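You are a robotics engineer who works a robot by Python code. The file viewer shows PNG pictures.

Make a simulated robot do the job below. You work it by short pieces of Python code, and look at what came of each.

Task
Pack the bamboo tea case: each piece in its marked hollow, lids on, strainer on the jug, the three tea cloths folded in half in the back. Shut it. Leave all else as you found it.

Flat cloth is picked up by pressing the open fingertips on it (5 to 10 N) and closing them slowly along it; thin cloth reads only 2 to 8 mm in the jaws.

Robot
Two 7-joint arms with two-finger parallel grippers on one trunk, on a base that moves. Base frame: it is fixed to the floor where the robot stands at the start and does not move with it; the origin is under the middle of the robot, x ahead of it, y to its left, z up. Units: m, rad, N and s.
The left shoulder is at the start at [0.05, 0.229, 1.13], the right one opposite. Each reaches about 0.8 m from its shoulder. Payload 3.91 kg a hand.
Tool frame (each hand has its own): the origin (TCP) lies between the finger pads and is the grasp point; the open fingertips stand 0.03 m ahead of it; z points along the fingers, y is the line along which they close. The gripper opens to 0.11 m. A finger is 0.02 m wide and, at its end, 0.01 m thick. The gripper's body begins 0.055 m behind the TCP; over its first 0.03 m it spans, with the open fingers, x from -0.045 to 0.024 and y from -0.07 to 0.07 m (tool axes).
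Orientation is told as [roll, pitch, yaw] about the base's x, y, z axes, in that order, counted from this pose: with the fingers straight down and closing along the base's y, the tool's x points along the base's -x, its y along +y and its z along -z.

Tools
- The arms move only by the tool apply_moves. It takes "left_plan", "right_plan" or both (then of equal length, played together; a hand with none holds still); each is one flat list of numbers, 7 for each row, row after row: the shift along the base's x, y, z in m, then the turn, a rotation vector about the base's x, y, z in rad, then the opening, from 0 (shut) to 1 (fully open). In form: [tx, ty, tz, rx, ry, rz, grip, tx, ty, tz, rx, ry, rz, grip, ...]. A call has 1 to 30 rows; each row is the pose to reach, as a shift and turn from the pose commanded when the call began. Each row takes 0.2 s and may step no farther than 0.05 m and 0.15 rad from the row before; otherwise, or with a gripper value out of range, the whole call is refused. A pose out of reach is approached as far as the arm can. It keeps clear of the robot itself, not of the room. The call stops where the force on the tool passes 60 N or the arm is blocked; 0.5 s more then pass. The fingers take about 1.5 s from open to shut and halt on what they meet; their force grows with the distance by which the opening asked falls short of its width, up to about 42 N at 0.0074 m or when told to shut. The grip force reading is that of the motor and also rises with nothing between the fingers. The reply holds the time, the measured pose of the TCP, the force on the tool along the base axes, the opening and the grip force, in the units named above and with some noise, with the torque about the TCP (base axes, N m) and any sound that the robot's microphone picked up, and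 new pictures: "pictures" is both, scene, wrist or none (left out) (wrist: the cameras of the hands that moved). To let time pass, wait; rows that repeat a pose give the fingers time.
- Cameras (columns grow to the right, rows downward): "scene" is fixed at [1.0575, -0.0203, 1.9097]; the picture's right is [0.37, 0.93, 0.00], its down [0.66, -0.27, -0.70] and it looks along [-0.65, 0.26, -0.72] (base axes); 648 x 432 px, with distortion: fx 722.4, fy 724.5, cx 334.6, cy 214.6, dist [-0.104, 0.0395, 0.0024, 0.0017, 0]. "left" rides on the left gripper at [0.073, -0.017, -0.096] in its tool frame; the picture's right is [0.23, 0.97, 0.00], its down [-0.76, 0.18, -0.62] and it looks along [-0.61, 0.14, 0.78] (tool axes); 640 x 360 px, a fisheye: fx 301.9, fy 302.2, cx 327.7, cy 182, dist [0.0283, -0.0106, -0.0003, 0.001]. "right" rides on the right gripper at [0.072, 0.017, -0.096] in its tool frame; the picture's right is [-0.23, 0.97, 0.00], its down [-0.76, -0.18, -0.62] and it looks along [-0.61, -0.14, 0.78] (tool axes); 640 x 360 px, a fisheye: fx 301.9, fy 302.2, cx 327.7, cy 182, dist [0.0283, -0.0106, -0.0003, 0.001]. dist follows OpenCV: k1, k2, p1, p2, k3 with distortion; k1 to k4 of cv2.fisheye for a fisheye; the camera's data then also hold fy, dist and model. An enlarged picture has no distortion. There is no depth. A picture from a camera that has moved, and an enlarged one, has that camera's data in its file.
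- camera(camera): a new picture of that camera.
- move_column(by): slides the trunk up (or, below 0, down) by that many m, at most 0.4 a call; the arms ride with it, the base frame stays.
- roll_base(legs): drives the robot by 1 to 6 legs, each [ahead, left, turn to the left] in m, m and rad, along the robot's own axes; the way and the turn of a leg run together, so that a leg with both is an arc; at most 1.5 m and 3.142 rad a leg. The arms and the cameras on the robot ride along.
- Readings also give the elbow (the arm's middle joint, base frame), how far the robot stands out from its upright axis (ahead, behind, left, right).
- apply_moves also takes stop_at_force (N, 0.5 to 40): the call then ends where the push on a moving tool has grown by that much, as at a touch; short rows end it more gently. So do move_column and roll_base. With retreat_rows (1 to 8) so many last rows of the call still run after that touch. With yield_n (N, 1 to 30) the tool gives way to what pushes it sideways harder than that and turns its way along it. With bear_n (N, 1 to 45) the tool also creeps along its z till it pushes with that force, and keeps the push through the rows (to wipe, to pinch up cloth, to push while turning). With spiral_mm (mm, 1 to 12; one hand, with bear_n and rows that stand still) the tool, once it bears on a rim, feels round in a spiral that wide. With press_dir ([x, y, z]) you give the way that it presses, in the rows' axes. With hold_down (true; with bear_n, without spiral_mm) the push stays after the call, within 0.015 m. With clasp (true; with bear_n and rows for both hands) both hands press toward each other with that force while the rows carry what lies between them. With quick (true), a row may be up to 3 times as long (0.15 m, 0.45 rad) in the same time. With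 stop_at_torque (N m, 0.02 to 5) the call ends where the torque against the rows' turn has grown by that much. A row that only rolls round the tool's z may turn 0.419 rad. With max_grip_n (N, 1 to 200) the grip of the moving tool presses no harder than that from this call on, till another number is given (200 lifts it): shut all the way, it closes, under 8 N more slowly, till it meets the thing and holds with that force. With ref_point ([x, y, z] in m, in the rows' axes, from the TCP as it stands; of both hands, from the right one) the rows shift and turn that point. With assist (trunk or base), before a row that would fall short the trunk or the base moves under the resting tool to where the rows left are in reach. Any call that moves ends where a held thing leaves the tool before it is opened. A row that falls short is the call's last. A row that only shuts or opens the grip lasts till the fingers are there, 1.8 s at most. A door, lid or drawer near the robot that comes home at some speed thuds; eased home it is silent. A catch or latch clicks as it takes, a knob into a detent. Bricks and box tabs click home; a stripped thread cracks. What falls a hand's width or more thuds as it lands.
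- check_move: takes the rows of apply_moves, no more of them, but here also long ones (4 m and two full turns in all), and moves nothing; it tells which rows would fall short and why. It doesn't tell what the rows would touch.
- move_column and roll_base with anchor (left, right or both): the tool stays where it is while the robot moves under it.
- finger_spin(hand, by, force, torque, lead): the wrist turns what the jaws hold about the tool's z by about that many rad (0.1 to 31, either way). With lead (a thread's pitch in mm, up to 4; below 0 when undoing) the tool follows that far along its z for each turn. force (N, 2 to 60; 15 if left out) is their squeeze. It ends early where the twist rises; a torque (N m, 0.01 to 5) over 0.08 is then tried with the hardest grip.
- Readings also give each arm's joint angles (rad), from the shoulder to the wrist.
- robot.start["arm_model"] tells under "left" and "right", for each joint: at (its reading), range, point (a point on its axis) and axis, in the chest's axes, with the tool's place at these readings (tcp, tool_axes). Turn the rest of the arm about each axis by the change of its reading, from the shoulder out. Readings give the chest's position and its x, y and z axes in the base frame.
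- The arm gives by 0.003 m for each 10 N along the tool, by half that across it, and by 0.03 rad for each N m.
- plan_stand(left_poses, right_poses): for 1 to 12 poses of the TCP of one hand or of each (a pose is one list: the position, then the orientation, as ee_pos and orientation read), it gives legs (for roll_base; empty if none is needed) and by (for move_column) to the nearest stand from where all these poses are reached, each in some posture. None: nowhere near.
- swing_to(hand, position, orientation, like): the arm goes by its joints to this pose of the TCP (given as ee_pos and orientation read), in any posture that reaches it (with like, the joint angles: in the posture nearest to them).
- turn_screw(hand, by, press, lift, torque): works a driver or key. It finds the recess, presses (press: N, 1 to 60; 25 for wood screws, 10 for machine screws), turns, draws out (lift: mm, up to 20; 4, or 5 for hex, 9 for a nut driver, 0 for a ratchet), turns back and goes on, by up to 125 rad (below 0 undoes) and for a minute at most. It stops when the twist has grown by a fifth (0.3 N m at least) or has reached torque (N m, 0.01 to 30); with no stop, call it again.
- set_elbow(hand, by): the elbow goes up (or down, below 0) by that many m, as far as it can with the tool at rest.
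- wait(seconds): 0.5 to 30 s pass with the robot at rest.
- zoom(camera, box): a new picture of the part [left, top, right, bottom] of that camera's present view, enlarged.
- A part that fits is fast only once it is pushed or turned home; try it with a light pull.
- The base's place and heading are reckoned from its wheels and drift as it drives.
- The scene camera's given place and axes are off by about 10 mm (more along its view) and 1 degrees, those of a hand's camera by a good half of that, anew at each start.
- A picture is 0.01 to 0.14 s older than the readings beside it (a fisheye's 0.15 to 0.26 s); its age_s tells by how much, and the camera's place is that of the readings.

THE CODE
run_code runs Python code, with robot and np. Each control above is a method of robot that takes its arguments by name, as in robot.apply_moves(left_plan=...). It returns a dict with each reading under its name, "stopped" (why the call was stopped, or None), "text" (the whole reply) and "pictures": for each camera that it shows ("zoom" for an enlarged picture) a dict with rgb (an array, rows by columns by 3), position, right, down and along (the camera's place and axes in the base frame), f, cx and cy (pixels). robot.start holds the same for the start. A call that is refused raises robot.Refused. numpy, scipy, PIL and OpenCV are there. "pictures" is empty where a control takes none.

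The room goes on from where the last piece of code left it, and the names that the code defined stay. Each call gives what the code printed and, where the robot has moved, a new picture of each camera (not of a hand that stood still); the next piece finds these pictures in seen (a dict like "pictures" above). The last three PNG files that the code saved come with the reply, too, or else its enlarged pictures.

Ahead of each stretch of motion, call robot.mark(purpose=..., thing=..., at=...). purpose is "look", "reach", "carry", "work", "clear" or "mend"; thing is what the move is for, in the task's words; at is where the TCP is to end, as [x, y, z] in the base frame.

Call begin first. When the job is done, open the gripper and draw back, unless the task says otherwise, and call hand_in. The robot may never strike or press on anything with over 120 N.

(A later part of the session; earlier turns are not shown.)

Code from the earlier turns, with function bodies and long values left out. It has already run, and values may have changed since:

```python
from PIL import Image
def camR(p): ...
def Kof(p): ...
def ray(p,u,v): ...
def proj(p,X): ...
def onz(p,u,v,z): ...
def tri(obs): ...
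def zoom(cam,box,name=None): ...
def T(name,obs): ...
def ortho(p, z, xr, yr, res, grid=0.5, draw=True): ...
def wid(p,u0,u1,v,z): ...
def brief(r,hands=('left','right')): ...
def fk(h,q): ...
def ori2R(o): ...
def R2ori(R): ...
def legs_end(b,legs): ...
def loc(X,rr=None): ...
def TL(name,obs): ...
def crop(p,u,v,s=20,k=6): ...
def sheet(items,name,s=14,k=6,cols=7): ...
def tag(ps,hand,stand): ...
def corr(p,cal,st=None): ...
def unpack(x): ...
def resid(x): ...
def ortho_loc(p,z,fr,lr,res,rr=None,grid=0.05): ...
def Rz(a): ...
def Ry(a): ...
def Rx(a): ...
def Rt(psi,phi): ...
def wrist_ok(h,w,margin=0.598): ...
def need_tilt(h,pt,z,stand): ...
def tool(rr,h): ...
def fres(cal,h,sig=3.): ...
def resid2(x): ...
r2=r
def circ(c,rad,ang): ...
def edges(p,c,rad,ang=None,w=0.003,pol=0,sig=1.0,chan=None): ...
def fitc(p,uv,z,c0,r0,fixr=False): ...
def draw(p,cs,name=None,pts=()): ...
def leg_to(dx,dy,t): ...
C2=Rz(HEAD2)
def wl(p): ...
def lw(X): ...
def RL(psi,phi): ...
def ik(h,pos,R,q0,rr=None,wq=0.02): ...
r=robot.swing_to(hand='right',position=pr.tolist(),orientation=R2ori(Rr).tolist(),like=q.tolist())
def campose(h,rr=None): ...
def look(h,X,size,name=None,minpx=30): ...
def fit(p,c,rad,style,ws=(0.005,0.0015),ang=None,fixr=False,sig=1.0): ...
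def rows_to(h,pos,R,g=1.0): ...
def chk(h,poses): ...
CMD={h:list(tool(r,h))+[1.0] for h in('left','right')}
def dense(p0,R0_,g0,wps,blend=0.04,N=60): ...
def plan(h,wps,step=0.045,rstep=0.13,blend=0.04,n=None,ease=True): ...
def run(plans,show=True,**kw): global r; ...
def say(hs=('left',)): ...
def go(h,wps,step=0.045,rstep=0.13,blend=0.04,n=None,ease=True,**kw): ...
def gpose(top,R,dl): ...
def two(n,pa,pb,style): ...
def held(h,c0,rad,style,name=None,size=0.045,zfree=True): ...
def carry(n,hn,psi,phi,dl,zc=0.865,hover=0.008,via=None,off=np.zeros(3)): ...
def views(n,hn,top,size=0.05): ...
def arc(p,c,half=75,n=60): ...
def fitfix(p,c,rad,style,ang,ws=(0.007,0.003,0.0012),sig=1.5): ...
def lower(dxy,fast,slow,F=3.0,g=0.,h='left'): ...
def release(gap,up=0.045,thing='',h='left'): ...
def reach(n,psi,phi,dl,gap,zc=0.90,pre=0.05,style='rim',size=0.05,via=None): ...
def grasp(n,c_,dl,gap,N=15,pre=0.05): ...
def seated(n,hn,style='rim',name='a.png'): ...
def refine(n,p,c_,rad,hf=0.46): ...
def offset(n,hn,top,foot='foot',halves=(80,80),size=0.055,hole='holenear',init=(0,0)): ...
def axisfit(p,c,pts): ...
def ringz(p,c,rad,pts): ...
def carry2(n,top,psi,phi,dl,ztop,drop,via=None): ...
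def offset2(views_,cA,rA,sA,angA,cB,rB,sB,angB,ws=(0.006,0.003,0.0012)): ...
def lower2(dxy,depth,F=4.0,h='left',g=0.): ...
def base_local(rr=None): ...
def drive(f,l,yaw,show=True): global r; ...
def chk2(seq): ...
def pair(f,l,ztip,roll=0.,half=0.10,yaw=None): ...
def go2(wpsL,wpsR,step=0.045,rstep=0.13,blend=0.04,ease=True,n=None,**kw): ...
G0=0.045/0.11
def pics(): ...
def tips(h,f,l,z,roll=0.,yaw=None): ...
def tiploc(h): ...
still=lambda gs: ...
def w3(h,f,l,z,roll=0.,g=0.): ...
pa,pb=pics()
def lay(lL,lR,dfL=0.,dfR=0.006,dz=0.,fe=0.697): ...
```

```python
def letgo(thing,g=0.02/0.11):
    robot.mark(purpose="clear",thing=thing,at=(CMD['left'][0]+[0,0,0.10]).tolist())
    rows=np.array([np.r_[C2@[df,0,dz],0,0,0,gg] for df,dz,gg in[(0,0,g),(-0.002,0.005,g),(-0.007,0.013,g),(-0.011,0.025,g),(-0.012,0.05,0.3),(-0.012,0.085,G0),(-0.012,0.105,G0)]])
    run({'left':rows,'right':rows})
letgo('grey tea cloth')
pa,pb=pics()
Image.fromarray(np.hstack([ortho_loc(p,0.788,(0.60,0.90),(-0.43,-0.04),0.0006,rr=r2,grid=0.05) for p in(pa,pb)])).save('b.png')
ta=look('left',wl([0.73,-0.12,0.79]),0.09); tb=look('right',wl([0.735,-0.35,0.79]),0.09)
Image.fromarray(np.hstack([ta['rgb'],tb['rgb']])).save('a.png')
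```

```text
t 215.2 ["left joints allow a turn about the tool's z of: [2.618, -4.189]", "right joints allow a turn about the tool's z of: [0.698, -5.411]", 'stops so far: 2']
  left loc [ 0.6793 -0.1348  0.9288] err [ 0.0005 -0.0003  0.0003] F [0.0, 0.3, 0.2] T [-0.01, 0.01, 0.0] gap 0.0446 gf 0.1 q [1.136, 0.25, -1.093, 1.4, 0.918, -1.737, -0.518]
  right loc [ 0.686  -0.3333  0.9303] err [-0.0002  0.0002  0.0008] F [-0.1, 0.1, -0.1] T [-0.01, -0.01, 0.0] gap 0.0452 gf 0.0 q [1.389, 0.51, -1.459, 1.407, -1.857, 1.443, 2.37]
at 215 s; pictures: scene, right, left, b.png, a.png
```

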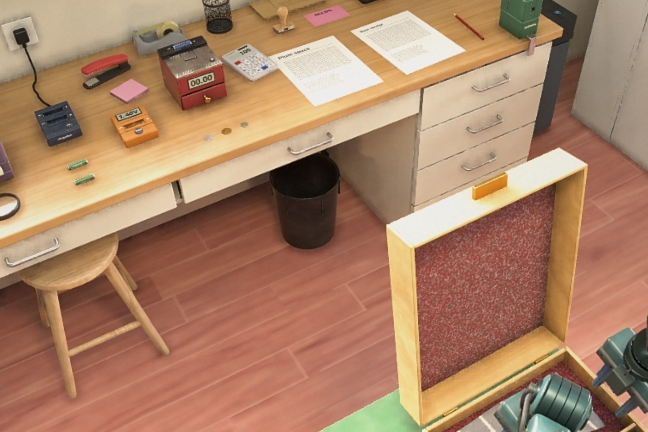

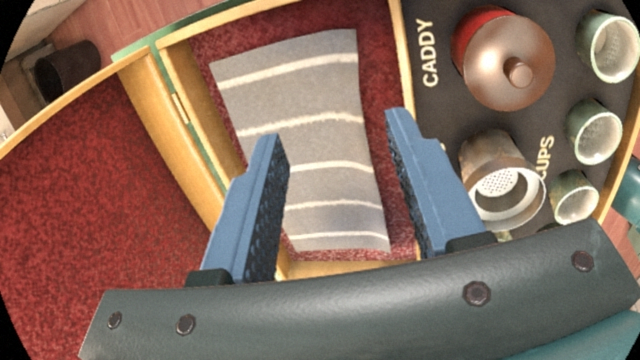

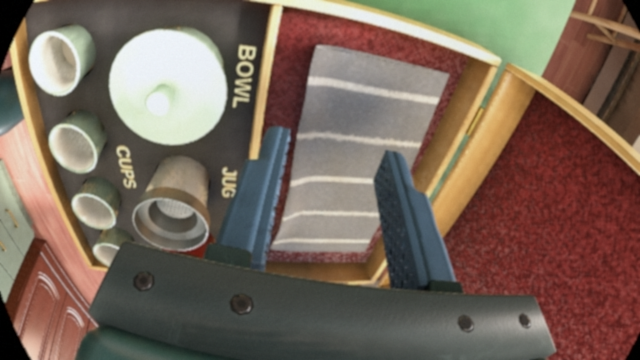

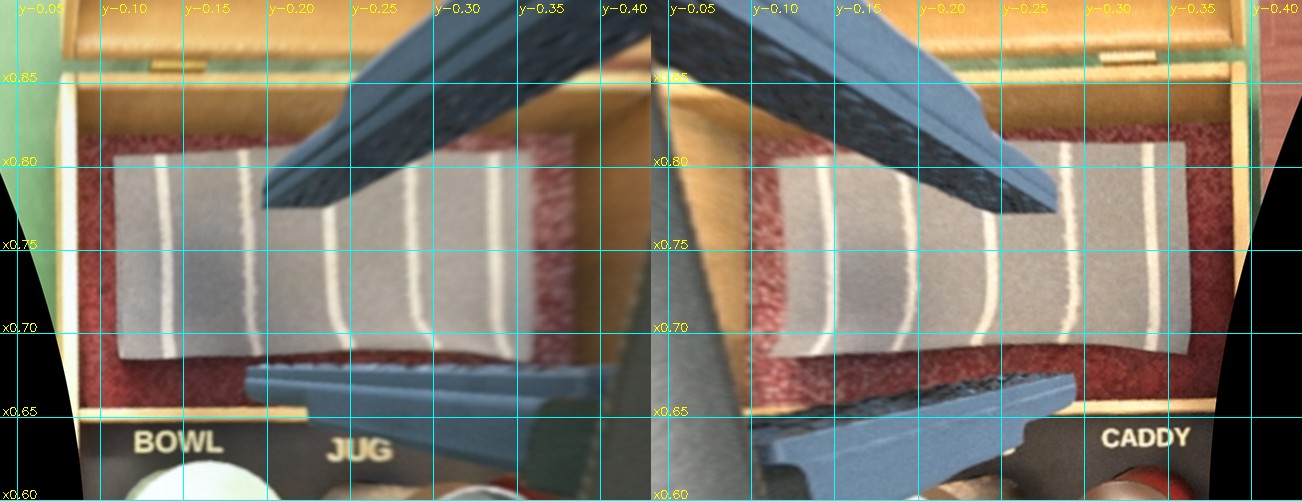

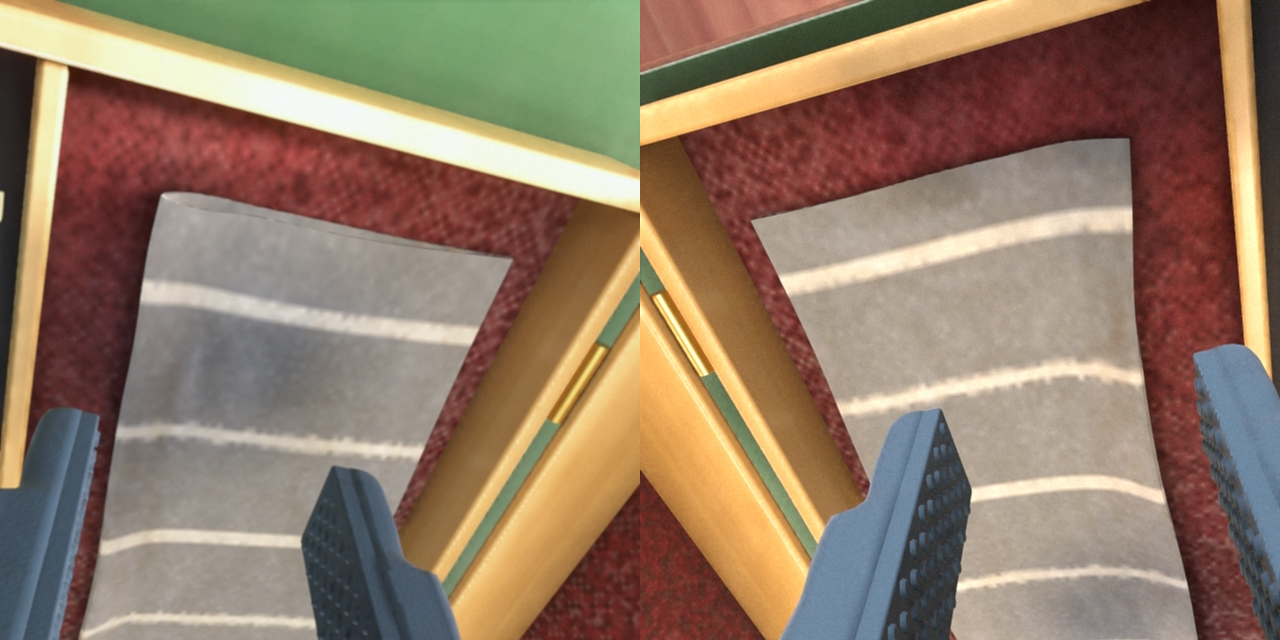

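```python
YB=-0.06
robot.mark(purpose="reach",thing="orange tea cloth",at=wl([0.55,0.435,0.81]).tolist())
drive(0.110,0.155,YB)
if not r['stopped']:
    go2([w3('left',0.545,0.433,0.865,0,G0)],[w3('right',0.556,0.233,0.865,0,G0)])
    pa,pb=pics()
    Image.fromarray(np.hstack([ortho_loc(p,0.780,(0.38,0.73),(0.15,0.51),0.0006,rr=r2,grid=0.05) for p in(pa,pb)])).save('b.png')
```

```text
t 221.2 ['stops so far: 3', "stopped in leg 1: the robot was blocked (the scanner: something stands in the base's way); the commanded pose is now the measured one"]
  left loc [0.6678 0.0196 0.9285] err [0. 0. 0.] F [-0.1, 0.1, 0.3] T [0.02, -0.01, -0.01] gap 0.0446 gf 0.1 q [1.136, 0.248, -1.094, 1.398, 0.916, -1.737, -0.52]
  right loc [ 0.6766 -0.1781  0.9289] err [0. 0. 0.] F [0.3, 0.1, -0.2] T [-0.02, 0.05, 0.0] gap 0.0452 gf 0.1 q [1.389, 0.504, -1.463, 1.398, -1.857, 1.447, 2.37]
base [ 0.1232  0.0007 -0.0711]
at 221 s; pictures: scene, right, left
```

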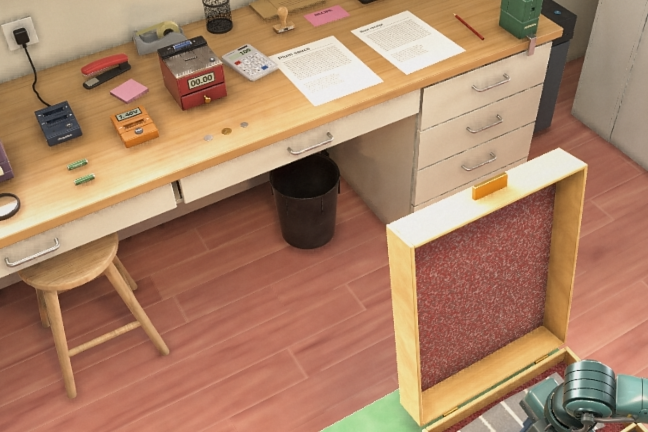

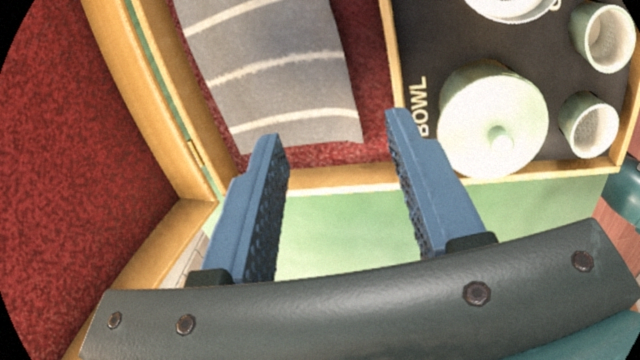

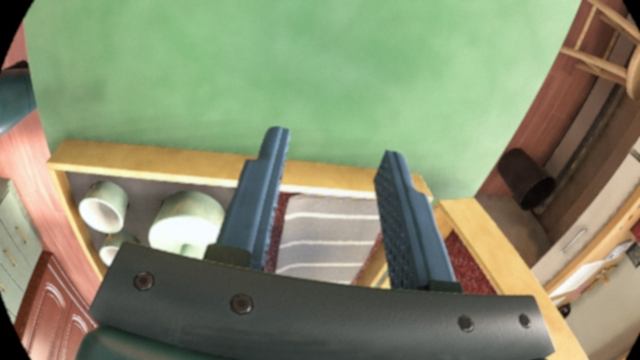

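```python
def drive(pts,show=True):
    global r
    b0=base_local(); legs=[]
    for f,l,yaw in pts:
        d=Rz(-b0[2])@np.array([f-b0[0],l-b0[1],0]); legs.append(leg_to(d[0],d[1],yaw-b0[2])); b0=np.array([f,l,yaw])
    r=robot.roll_base(legs=legs)
    for h in CMD: CMD[h][:2]=tool(r,h)
    if show: say(('left','right')); print('base',base_local())
YB=-0.07
drive([(0.075,0.035,YB),(0.072,0.20,YB)])
if not r['stopped']:
    go2([w3('left',0.545,0.433,0.865,0,G0)],[w3('right',0.556,0.233,0.865,0,G0)])
    pa,pb=pics()
    Image.fromarray(np.hstack([ortho_loc(p,0.780,(0.38,0.73),(0.15,0.51),0.0006,rr=r2,grid=0.05) for p in(pa,pb)])).save('b.png')
```

```text
t 224.0 ['stops so far: 3']
  left loc [0.6148 0.2199 0.9285] err [0. 0. 0.] F [0.0, 0.3, 0.3] T [-0.01, 0.0, 0.0] gap 0.0446 gf 0.1 q [1.136, 0.248, -1.094, 1.398, 0.916, -1.735, -0.52]
  right loc [0.6243 0.0221 0.929 ] err [0. 0. 0.] F [0.1, 0.1, -0.2] T [-0.01, 0.03, 0.0] gap 0.0452 gf 0.1 q [1.389, 0.503, -1.463, 1.398, -1.857, 1.447, 2.37]
base [ 0.0707  0.2004 -0.07  ]
t 225.8 ["left joints allow a turn about the tool's z of: [2.269, -3.84]", "right joints allow a turn about the tool's z of: [0.349, -5.585]", 'stops so far: 3']
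  left loc [0.545  0.4341 0.8949] err [ 0.0001 -0.0011 -0.0001] F [-0.2, 0.5, 0.3] T [-0.04, -0.02, 0.0] gap 0.0446 gf 0.1 q [0.885, 0.853, -0.923, 1.773, 1.162, -1.737, -0.749]
  right loc [0.5558 0.2339 0.8947] err [ 0.0003 -0.0009 -0.0003] F [0.0, 0.3, -0.1] T [-0.05, 0.01, 0.0] gap 0.0452 gf 0.1 q [1.328, -0.021, -1.497, 1.169, -1.822, 1.552, 2.669]
at 226 s; pictures: scene, right, left, b.png
```

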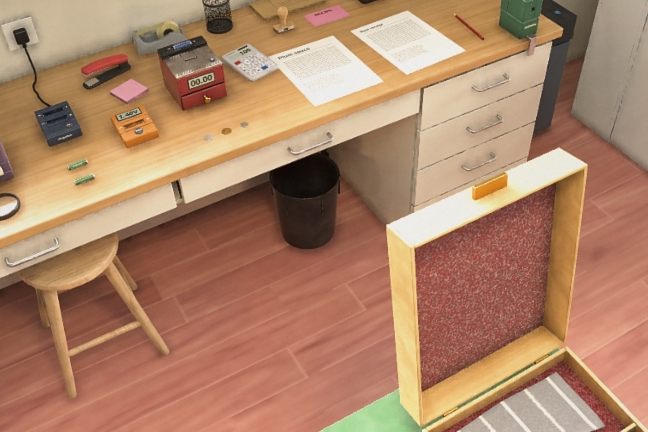

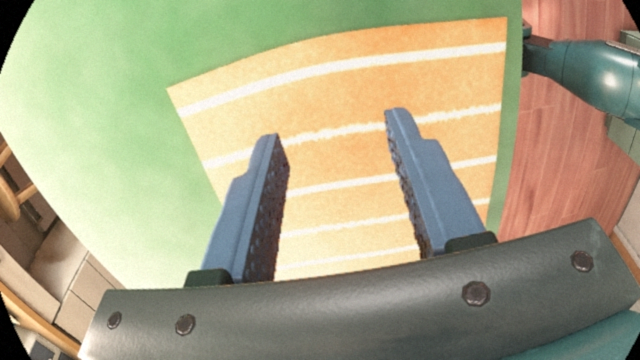

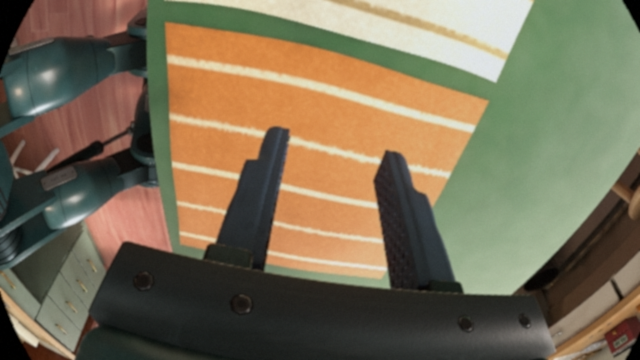

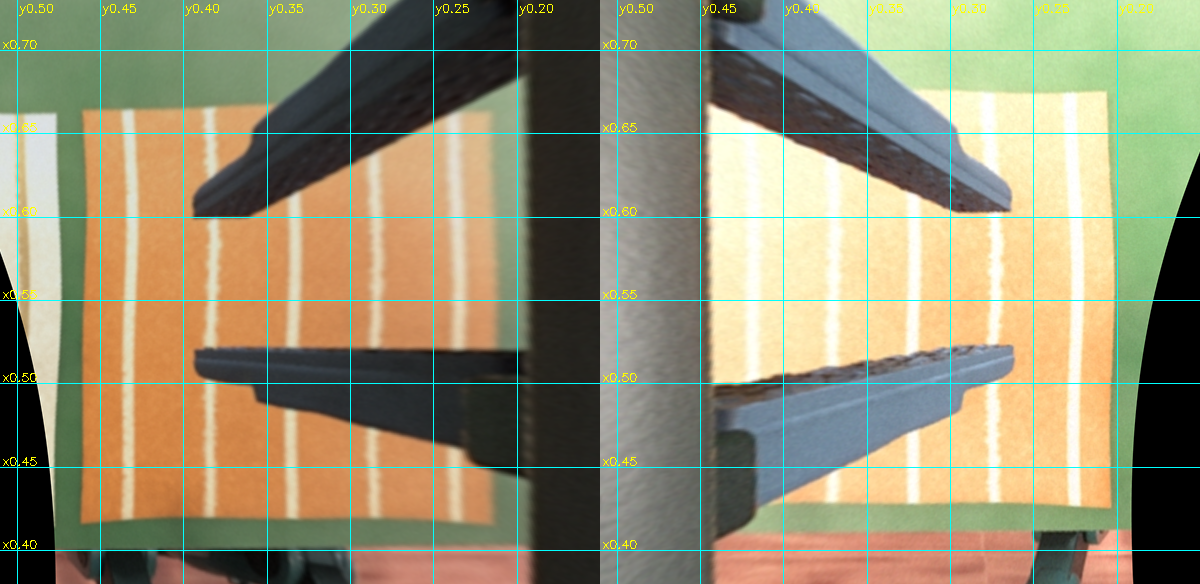

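```python
def pinch(thing,fl,ll,fr,lr):
    a_=tips('left',fl,ll,0.7835); b_=tips('right',fr,lr,0.7845)
    robot.mark(purpose="reach",thing=thing,at=(a_[0]-[0,0,0.004]).tolist())
    go2([(a_[0]+[0,0,.04],a_[1],G0),(*a_,G0)],[(b_[0]+[0,0,.04],b_[1],G0),(*b_,G0)],step=0.03)
    robot.mark(purpose="work",thing=thing,at=(a_[0]-[0,0,0.004]).tolist())
    gs=[G0]*5+list(np.linspace(G0,0,10)[1:])+[0.]
    run({'left':still(gs),'right':still(gs)},bear_n=7); print(tiploc('left'),tiploc('right'))
pinch('orange tea cloth',0.5415,0.4325,0.5508,0.2285)
```

```text
t 226.9 ["left joints allow a turn about the tool's z of: [2.269, -4.363]", "right joints allow a turn about the tool's z of: [0.349, -5.585]", 'stops so far: 3']
  left loc [0.5415 0.4332 0.8135] err [ 0.0001 -0.0007  0.    ] F [0.0, 0.4, 0.3] T [-0.04, 0.0, 0.0] gap 0.0446 gf 0.0 q [0.761, 0.82, -0.984, 1.677, 1.051, -1.562, -0.791]
  right loc [0.5505 0.2292 0.8139] err [ 0.0003 -0.0007 -0.0006] F [0.1, 0.4, 0.0] T [-0.05, 0.02, 0.0] gap 0.0452 gf 0.1 q [1.203, -0.033, -1.574, 1.086, -1.901, 1.414, 2.628]
t 231.9 ["left joints allow a turn about the tool's z of: [2.269, -4.712]", "right joints allow a turn about the tool's z of: [0.349, -5.585]", 'stops so far: 3']
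  left loc [0.5426 0.4327 0.8106] err [0. 0. 0.] F [-1.7, 0.5, 5.5] T [-0.06, 0.05, -0.02] gap 0.0023 gf 41.8 q [0.759, 0.813, -0.99, 1.669, 1.037, -1.557, -0.791]
  right loc [0.55   0.2305 0.8114] err [0. 0. 0.] F [2.9, 1.0, 8.1] T [0.09, -0.03, -0.03] gap 0.0023 gf 41.7 q [1.197, -0.035, -1.578, 1.082, -1.906, 1.405, 2.63]
[0.5428 0.4328 0.7806] [0.55   0.2305 0.7814]
at 232 s; pictures: scene, right, left
```

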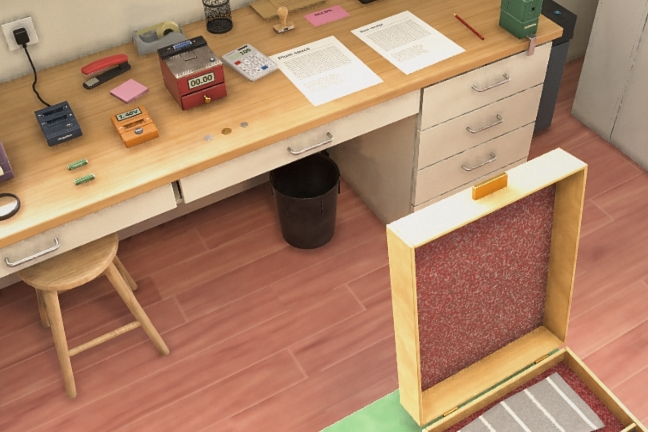

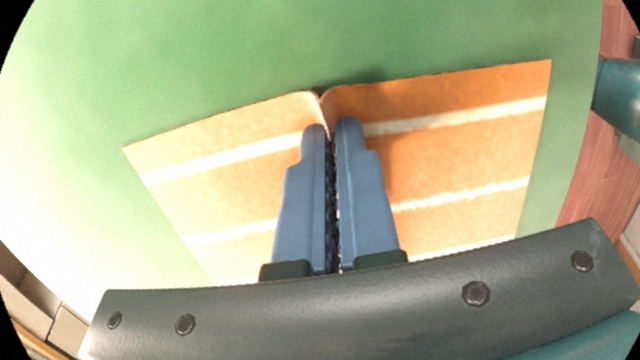

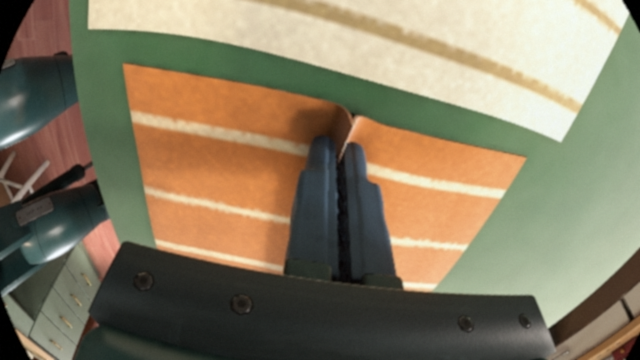

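```python
def liftcarry(thing):
    b0=base_local(); tl,tr=tiploc('left'),tiploc('right'); sp=tl[1]-tr[1]-0.002
    sf,sl=0.116-b0[0],-0.15-b0[1]; mid=-0.234-sl
    robot.mark(purpose="work",thing=thing,at=wl([0.765-sf,mid+sp/2,0.985]).tolist())
    go2([w3('left',tl[0],tl[1]-.001,0.90),w3('left',tl[0]+0.03,tl[1]-0.03,0.95,3),w3('left',0.760-sf,mid+sp/2,0.957,20)],
        [w3('right',tr[0],tr[1]+.001,0.901),w3('right',tr[0]+0.03,tr[1]-0.028,0.951,3),w3('right',0.764-sf,mid-sp/2,0.958,20)],step=0.028,blend=0.05)
    for h in CMD: CMD[h][:2]=tool(r,h)
    if r['stopped'] or min(r['left_finger_gap'],r['right_finger_gap'])<0.0015: return
    robot.mark(purpose="carry",thing=thing,at=wl([0.69,-0.135,0.835]).tolist())
    drive([(b0[0],0.0,YB),(0.116,-0.15,YB)])
    print(tiploc('left'),tiploc('right'))
liftcarry('orange tea cloth')
pa,pb=pics()
Image.fromarray(np.hstack([ortho_loc(p,0.815,(0.60,0.95),(-0.45,-0.02),0.0007,rr=r2,grid=0.05) for p in(pa,pb)])).save('b.png')
```

```text
t 235.6 ["left joints allow a turn about the tool's z of: [2.443, -4.189]", "right joints allow a turn about the tool's z of: [0.873, -5.236]", 'stops so far: 3']
  left loc [0.7025 0.2177 0.9815] err [ 0.001  -0.0007 -0.0037] F [-0.1, 0.2, 0.1] T [0.0, -0.06, 0.01] gap 0.0023 gf 42.2 q [1.34, 0.166, -1.162, 1.084, 0.923, -1.559, -0.675]
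  right loc [0.7084 0.0144 0.9826] err [0. 0. 0.] F [0.1, -0.4, -0.5] T [0.03, 0.0, -0.01] gap 0.0023 gf 41.8 q [1.471, 0.38, -1.405, 1.098, -1.918, 1.363, 2.206]
t 239.6 ['stops so far: 3']
  left loc [ 0.7454 -0.1347  0.9808] err [0. 0. 0.] F [0.1, 0.2, 0.2] T [0.01, -0.05, 0.0] gap 0.0023 gf 41.5 q [1.339, 0.166, -1.162, 1.084, 0.922, -1.559, -0.675]
  right loc [ 0.75   -0.3373  0.9828] err [0. 0. 0.] F [-0.2, -0.1, -0.3] T [0.0, -0.05, 0.0] gap 0.0023 gf 42.4 q [1.471, 0.379, -1.407, 1.1, -1.918, 1.363, 2.208]
base [ 0.1139 -0.1481 -0.0754]
[ 0.7554 -0.1349  0.9525] [ 0.7602 -0.3373  0.9546]
at 240 s; pictures: scene, right, left, b.png
```

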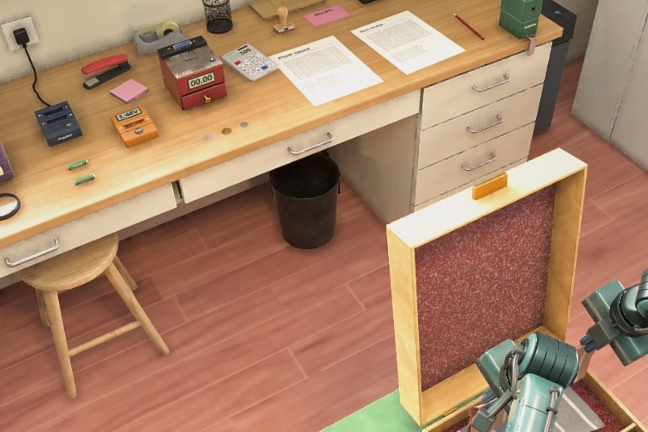

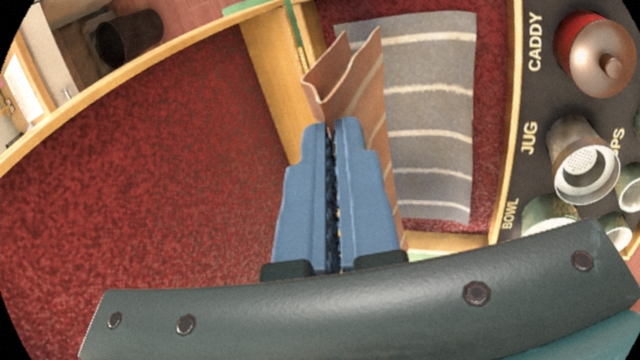

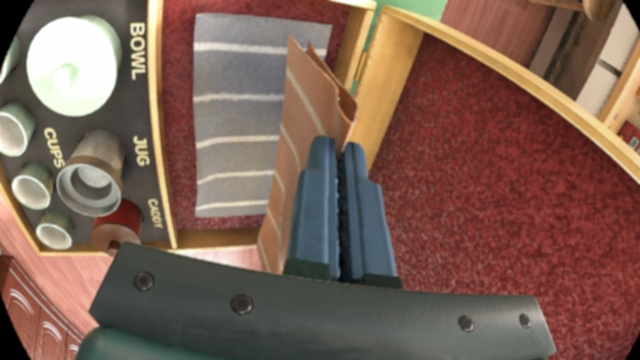

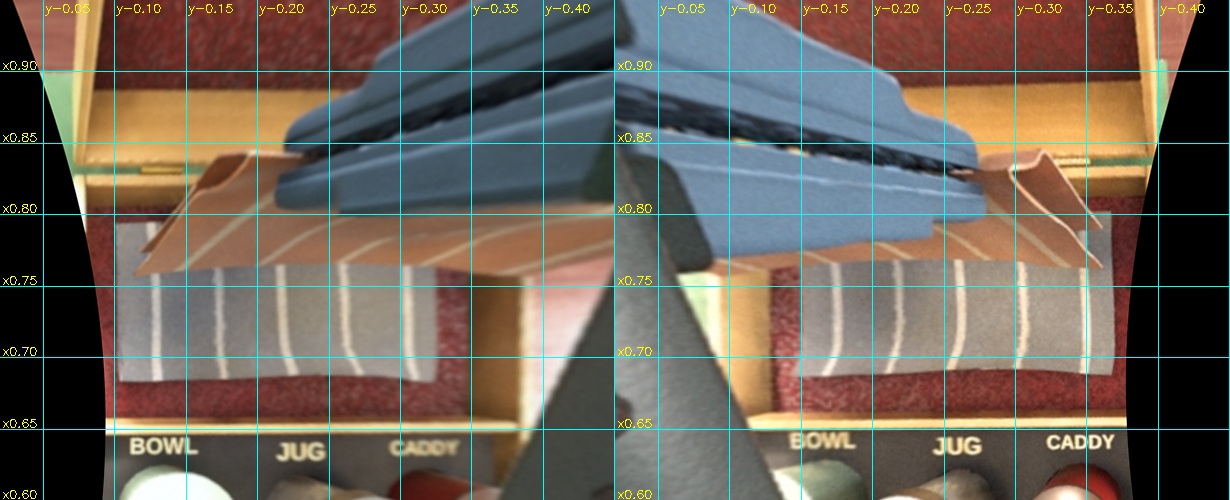

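```python
def lay(lL,lR,dfL,dfR,dz0,dz1,fe=0.694):
    prof=[(0.795,0.925+dz0,24),(0.803,0.893+dz0,25),(0.780,0.879+dz0,22),(fe+0.014,0.806+dz1,12),(fe,0.794+dz1,10)]
    go2([w3('left',f+dfL,lL,z,ro) for f,z,ro in prof],[w3('right',f+dfR,lR,z+.001,ro) for f,z,ro in prof],step=0.014,blend=0.008)
    print(tiploc('left'),tiploc('right'))
lay(-0.134,-0.3355,-0.002,0.003,0.004,0.007)
```

```text
t 244.6 ["left joints allow a turn about the tool's z of: [2.443, -4.189]", "right joints allow a turn about the tool's z of: [0.873, -5.236]", 'stops so far: 3']
  left loc [ 0.6869 -0.1342  0.8304] err [-0.0001  0.0001 -0.0001] F [-0.2, 0.2, 0.2] T [-0.01, 0.03, 0.0] gap 0.0023 gf 41.9 q [1.086, 0.185, -1.236, 1.112, 0.894, -1.454, -0.618]
  right loc [ 0.6921 -0.3358  0.8312] err [-0.0003  0.0002 -0.0003] F [-0.2, -0.1, -0.4] T [0.0, 0.04, 0.0] gap 0.0023 gf 42.4 q [1.232, 0.396, -1.477, 1.127, -1.946, 1.269, 2.244]
[ 0.6922 -0.134   0.8009] [ 0.6972 -0.3357  0.8016]
at 245 s; pictures: scene, right, left
```

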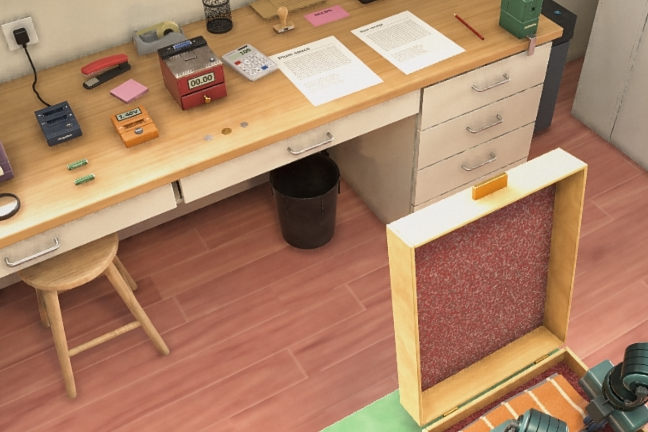

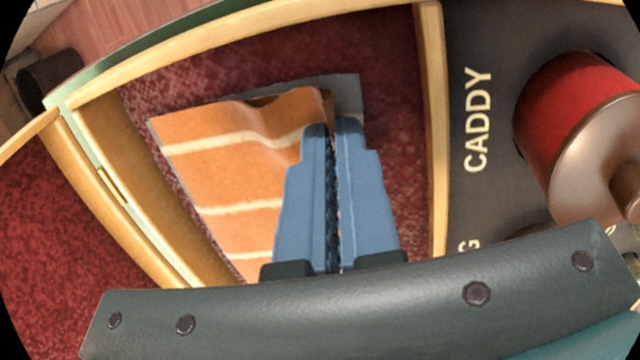

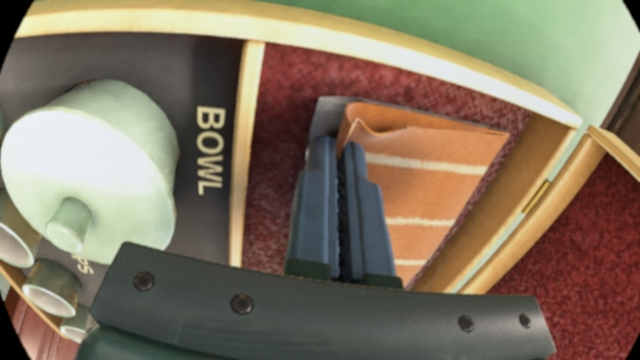

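```python
letgo('orange tea cloth')
def inspect():
    pa,pb=pics()
    Image.fromarray(np.hstack([ortho_loc(p,0.792,(0.60,0.90),(-0.43,-0.04),0.0006,rr=r2,grid=0.05) for p in(pa,pb)])).save('b.png')
    ta=look('left',wl([0.73,-0.12,0.79]),0.09); tb=look('right',wl([0.735,-0.35,0.79]),0.09)
    Image.fromarray(np.hstack([ta['rgb'],tb['rgb']])).save('a.png')
inspect()
```

```text
t 247.1 ["left joints allow a turn about the tool's z of: [2.443, -4.189]", "right joints allow a turn about the tool's z of: [0.698, -5.236]", 'stops so far: 3']
  left loc [ 0.675  -0.1346  0.9355] err [-0.0002  0.0005 -0.    ] F [0.1, 0.3, 0.2] T [-0.02, 0.01, 0.0] gap 0.0446 gf 0.0 q [1.206, 0.23, -1.145, 1.304, 0.977, -1.691, -0.552]
  right loc [ 0.6798 -0.3356  0.9368] err [-0.      0.      0.0003] F [0.1, 0.1, -0.3] T [-0.02, 0.01, -0.01] gap 0.0448 gf 0.2 q [1.379, 0.482, -1.408, 1.33, -1.869, 1.473, 2.318]
at 247 s; pictures: scene, right, left, b.png, a.png
```

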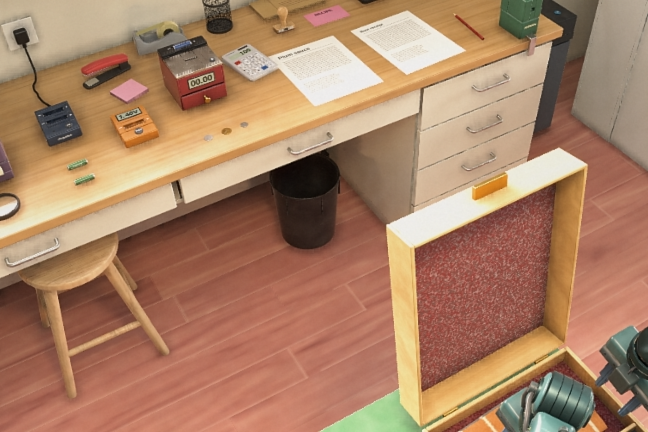

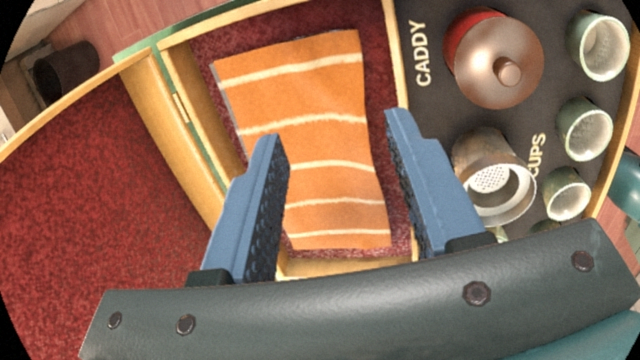

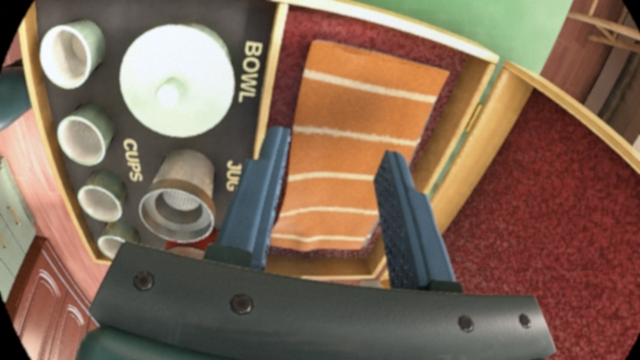

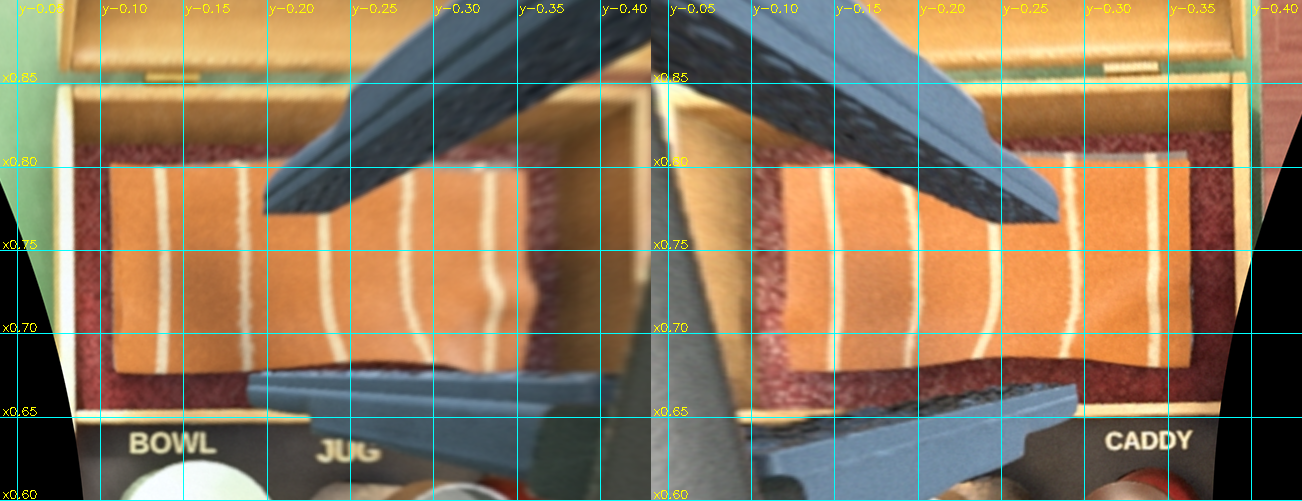

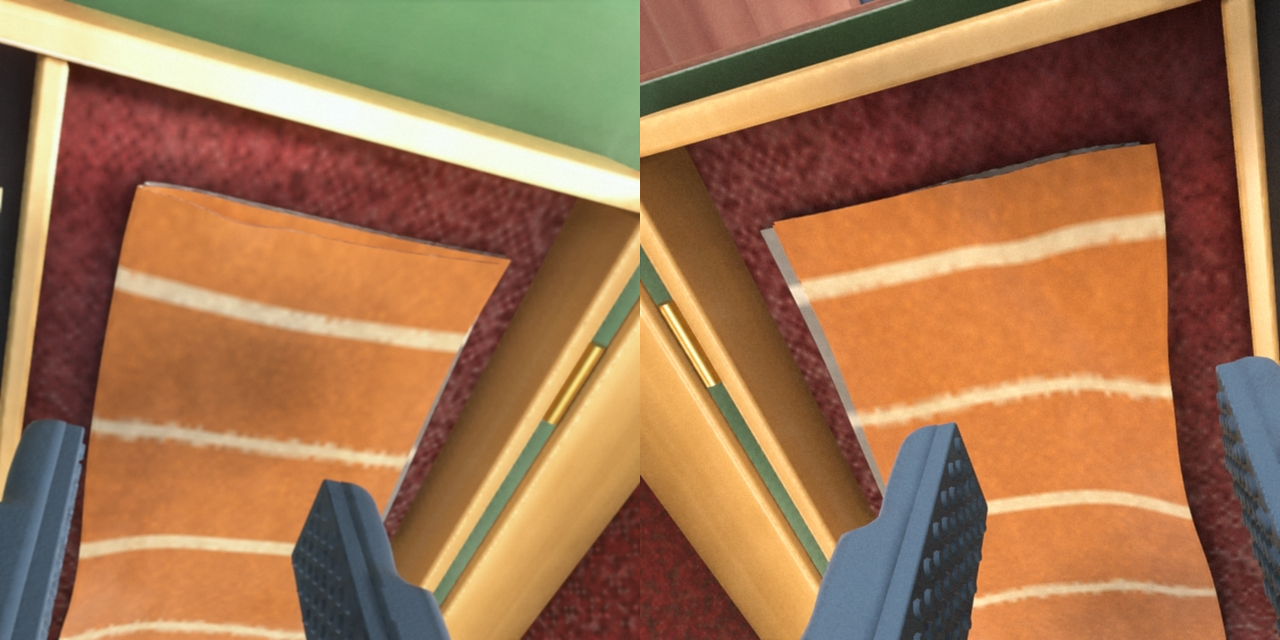

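```python
robot.mark(purpose="reach",thing="cream tea cloth",at=wl([0.54,0.70,0.81]).tolist())
drive([(0.072,-0.02,YB),(0.066,0.468,YB)])
if not r['stopped']:
    go2([w3('left',0.538,0.699,0.865,0,G0)],[w3('right',0.546,0.497,0.865,0,G0)])
    pa,pb=pics()
    Image.fromarray(np.hstack([ortho_loc(p,0.780,(0.38,0.73),(0.42,0.78),0.0006,rr=r2,grid=0.05) for p in(pa,pb)])).save('b.png')
```

```text
t 253.2 ['stops so far: 3']
  left loc [0.6193 0.4929 0.9353] err [0. 0. 0.] F [0.0, 0.3, 0.2] T [-0.01, -0.01, 0.0] gap 0.0446 gf 0.0 q [1.206, 0.232, -1.147, 1.304, 0.977, -1.691, -0.552]
  right loc [0.6259 0.2915 0.9362] err [0. 0. 0.] F [0.0, 0.0, 0.0] T [0.0, 0.0, 0.0] gap 0.0448 gf 0.1 q [1.379, 0.482, -1.408, 1.33, -1.871, 1.473, 2.318]
base [ 0.0582  0.4732 -0.0657]
t 255.1 ["left joints allow a turn about the tool's z of: [2.269, -3.84]", "right joints allow a turn about the tool's z of: [0.349, -5.585]", 'stops so far: 3']
  left loc [0.5375 0.699  0.8956] err [0.0005 0.0001 0.0006] F [0.1, 0.2, 0.2] T [0.0, 0.02, -0.01] gap 0.0446 gf 0.2 q [0.953, 0.841, -1.005, 1.747, 1.189, -1.71, -0.728]
  right loc [0.5459 0.4972 0.8953] err [ 0.0002 -0.0002  0.0003] F [0.2, 0.3, -0.1] T [-0.05, 0.03, 0.0] gap 0.0448 gf 0.1 q [1.309, 0.012, -1.464, 1.197, -1.857, 1.571, 2.663]
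at 255 s; pictures: scene, right, left, b.png
```

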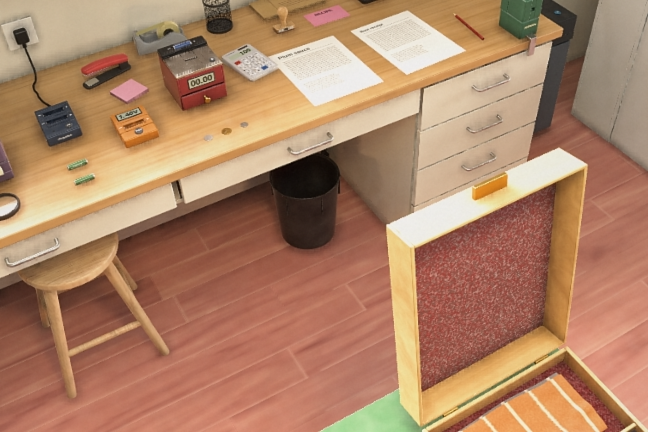

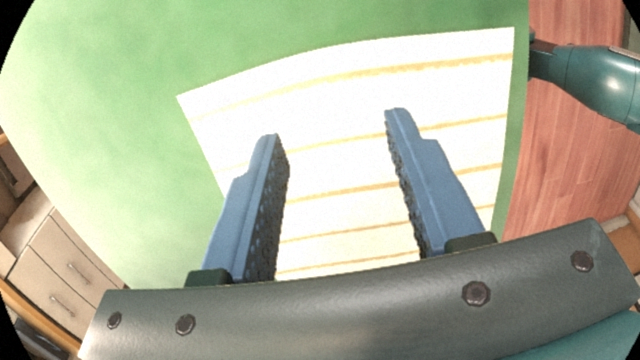

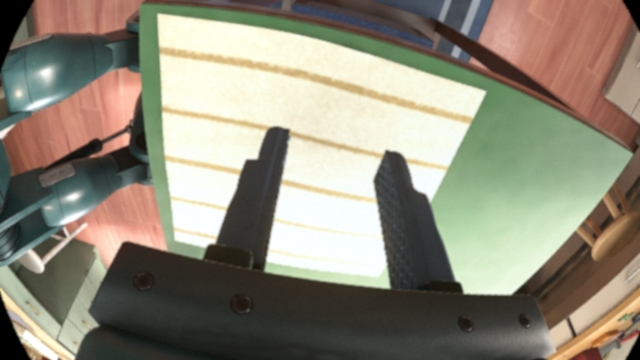

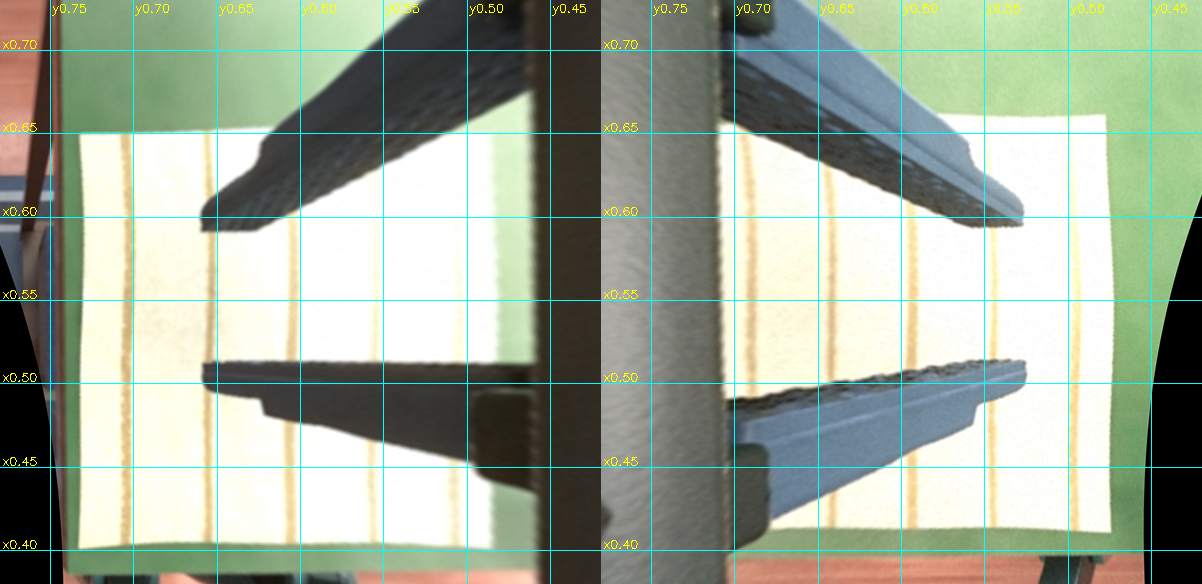

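```python
pinch('cream tea cloth',0.5268,0.7025,0.5365,0.5005)
pa,pb=pics(); Image.fromarray(np.hstack([pa['rgb'],pb['rgb']])).save('a.png')
if min(r['left_finger_gap'],r['right_finger_gap'])>0.0018:
    liftcarry('cream tea cloth')
    pa,pb=pics()
    Image.fromarray(np.hstack([ortho_loc(p,0.815,(0.60,0.95),(-0.45,-0.02),0.0007,rr=r2,grid=0.05) for p in(pa,pb)])).save('b.png')
```

```text
t 256.3 ["left joints allow a turn about the tool's z of: [2.269, -4.363]", "right joints allow a turn about the tool's z of: [0.349, -5.585]", 'stops so far: 3']
  left loc [0.5266 0.7022 0.8135] err [0.0002 0.0003 0.    ] F [0.0, 0.0, 0.4] T [0.02, 0.01, 0.0] gap 0.0446 gf 0.0 q [0.834, 0.838, -1.093, 1.682, 1.093, -1.52, -0.752]
  right loc [0.5364 0.5012 0.8144] err [ 0.0002 -0.0006 -0.0001] F [0.1, 0.4, -0.1] T [-0.06, 0.01, 0.0] gap 0.0448 gf 0.1 q [1.183, -0.017, -1.545, 1.114, -1.939, 1.433, 2.641]
t 260.2 ["left joints allow a turn about the tool's z of: [2.269, -4.363]", "right joints allow a turn about the tool's z of: [0.349, -5.585]", 'stops so far: 3']
  left loc [0.5275 0.7021 0.8105] err [0. 0. 0.] F [-1.2, 0.3, 7.3] T [-0.04, -0.01, -0.01] gap 0.0022 gf 42.0 q [0.829, 0.833, -1.093, 1.674, 1.086, -1.51, -0.757]
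  right loc [0.5363 0.5011 0.8114] err [0. 0. 0.] F [2.4, 0.8, 6.2] T [0.04, -0.01, -0.03] gap 0.0023 gf 41.7 q [1.178, -0.021, -1.543, 1.098, -1.937, 1.426, 2.627]
[0.5277 0.7022 0.7805] [0.5362 0.5011 0.7814]
t 263.9 ["left joints allow a turn about the tool's z of: [2.443, -4.189]", "right joints allow a turn about the tool's z of: [0.873, -5.236]", 'stops so far: 3']
  left loc [0.6899 0.4894 0.9815] err [ 0.0013 -0.0006 -0.0037] F [0.5, 0.1, 0.1] T [0.02, 0.02, -0.01] gap 0.0022 gf 42.2 q [1.349, 0.159, -1.182, 1.073, 0.937, -1.548, -0.675]
  right loc [0.6959 0.2894 0.9835] err [-0.0008  0.0003 -0.0027] F [-0.2, -0.1, -0.3] T [0.0, -0.08, 0.0] gap 0.0023 gf 41.4 q [1.452, 0.38, -1.372, 1.107, -1.948, 1.381, 2.213]
t 270.4 ['stops so far: 3']
  left loc [ 0.7505 -0.1495  0.9813] err [0. 0. 0.] F [0.1, 0.2, 0.3] T [0.01, -0.04, 0.0] gap 0.0022 gf 42.1 q [1.351, 0.159, -1.185, 1.075, 0.934, -1.55, -0.674]
  right loc [ 0.756  -0.3493  0.9831] err [0. 0. 0.] F [0.0, 0.0, -0.1] T [-0.01, -0.06, 0.0] gap 0.0023 gf 41.6 q [1.452, 0.38, -1.372, 1.108, -1.948, 1.381, 2.215]
base [ 0.119  -0.1643 -0.067 ]
[ 0.7606 -0.1493  0.9531] [ 0.7662 -0.3493  0.9549]
at 271 s; pictures: scene, right, left, a.png, b.png
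```

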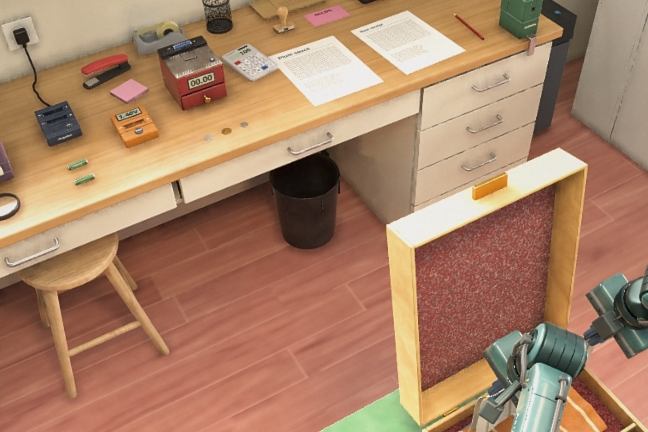

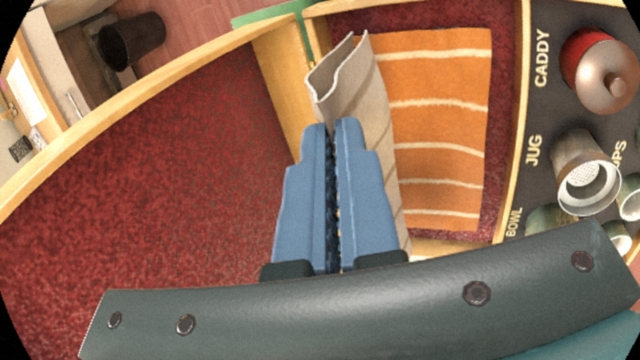

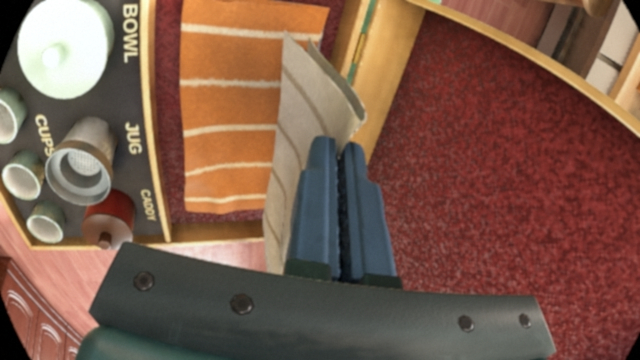

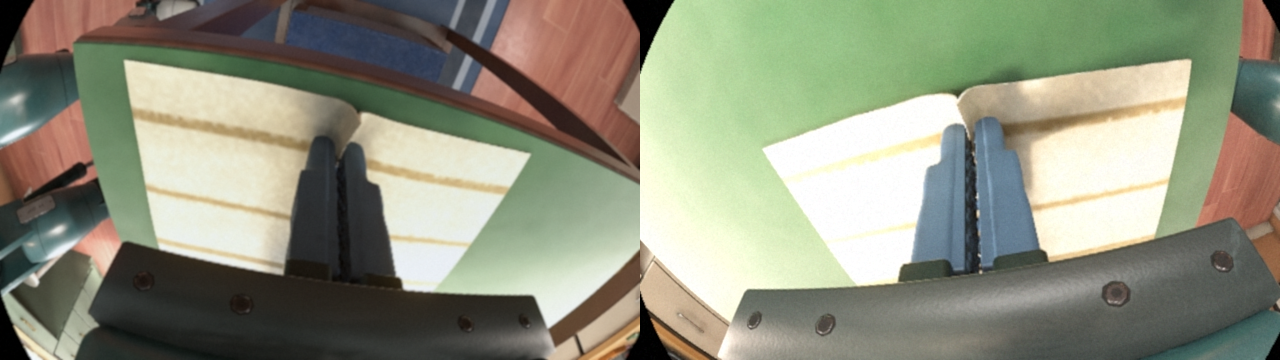

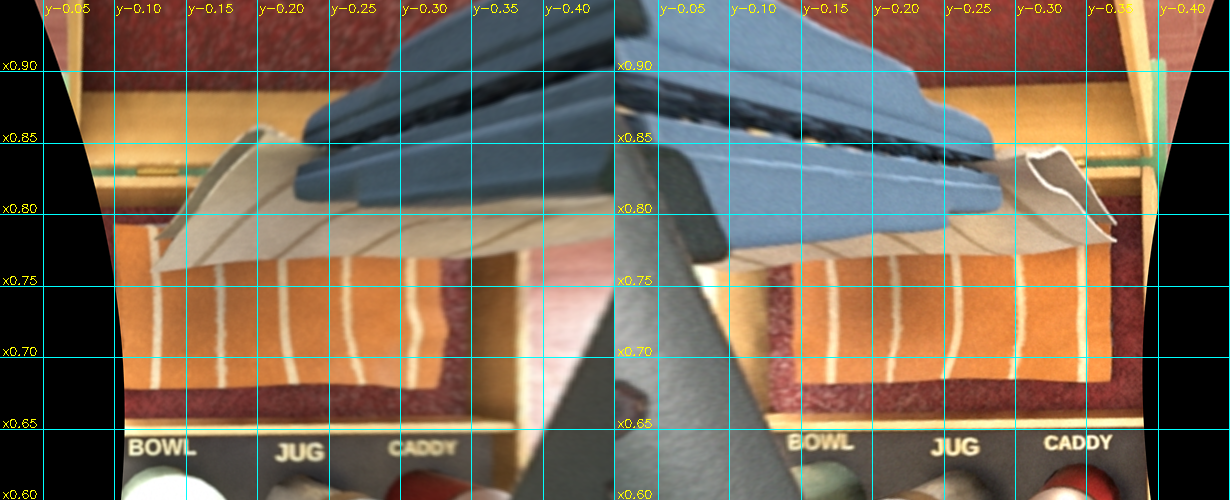

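```python
lay(-0.133,-0.333,-0.003,0.002,0.008,0.014,fe=0.692)
```

```text
t 274.3 ["left joints allow a turn about the tool's z of: [2.443, -4.189]", "right joints allow a turn about the tool's z of: [0.698, -5.236]", 'stops so far: 3']
  left loc [ 0.6835 -0.1328  0.8376] err [ 0.0003 -0.0003  0.0001] F [0.0, 0.0, 0.4] T [0.02, 0.05, -0.02] gap 0.0022 gf 42.0 q [1.093, 0.248, -1.253, 1.203, 0.93, -1.473, -0.599]
  right loc [ 0.6887 -0.3336  0.838 ] err [ 0.0001  0.0005 -0.0005] F [0.0, 0.0, -0.1] T [-0.02, 0.06, 0.01] gap 0.0023 gf 41.8 q [1.218, 0.403, -1.447, 1.199, -1.983, 1.306, 2.306]
[ 0.6886 -0.1326  0.808 ] [ 0.6938 -0.3334  0.8085]
at 274 s; pictures: scene, right, left
```

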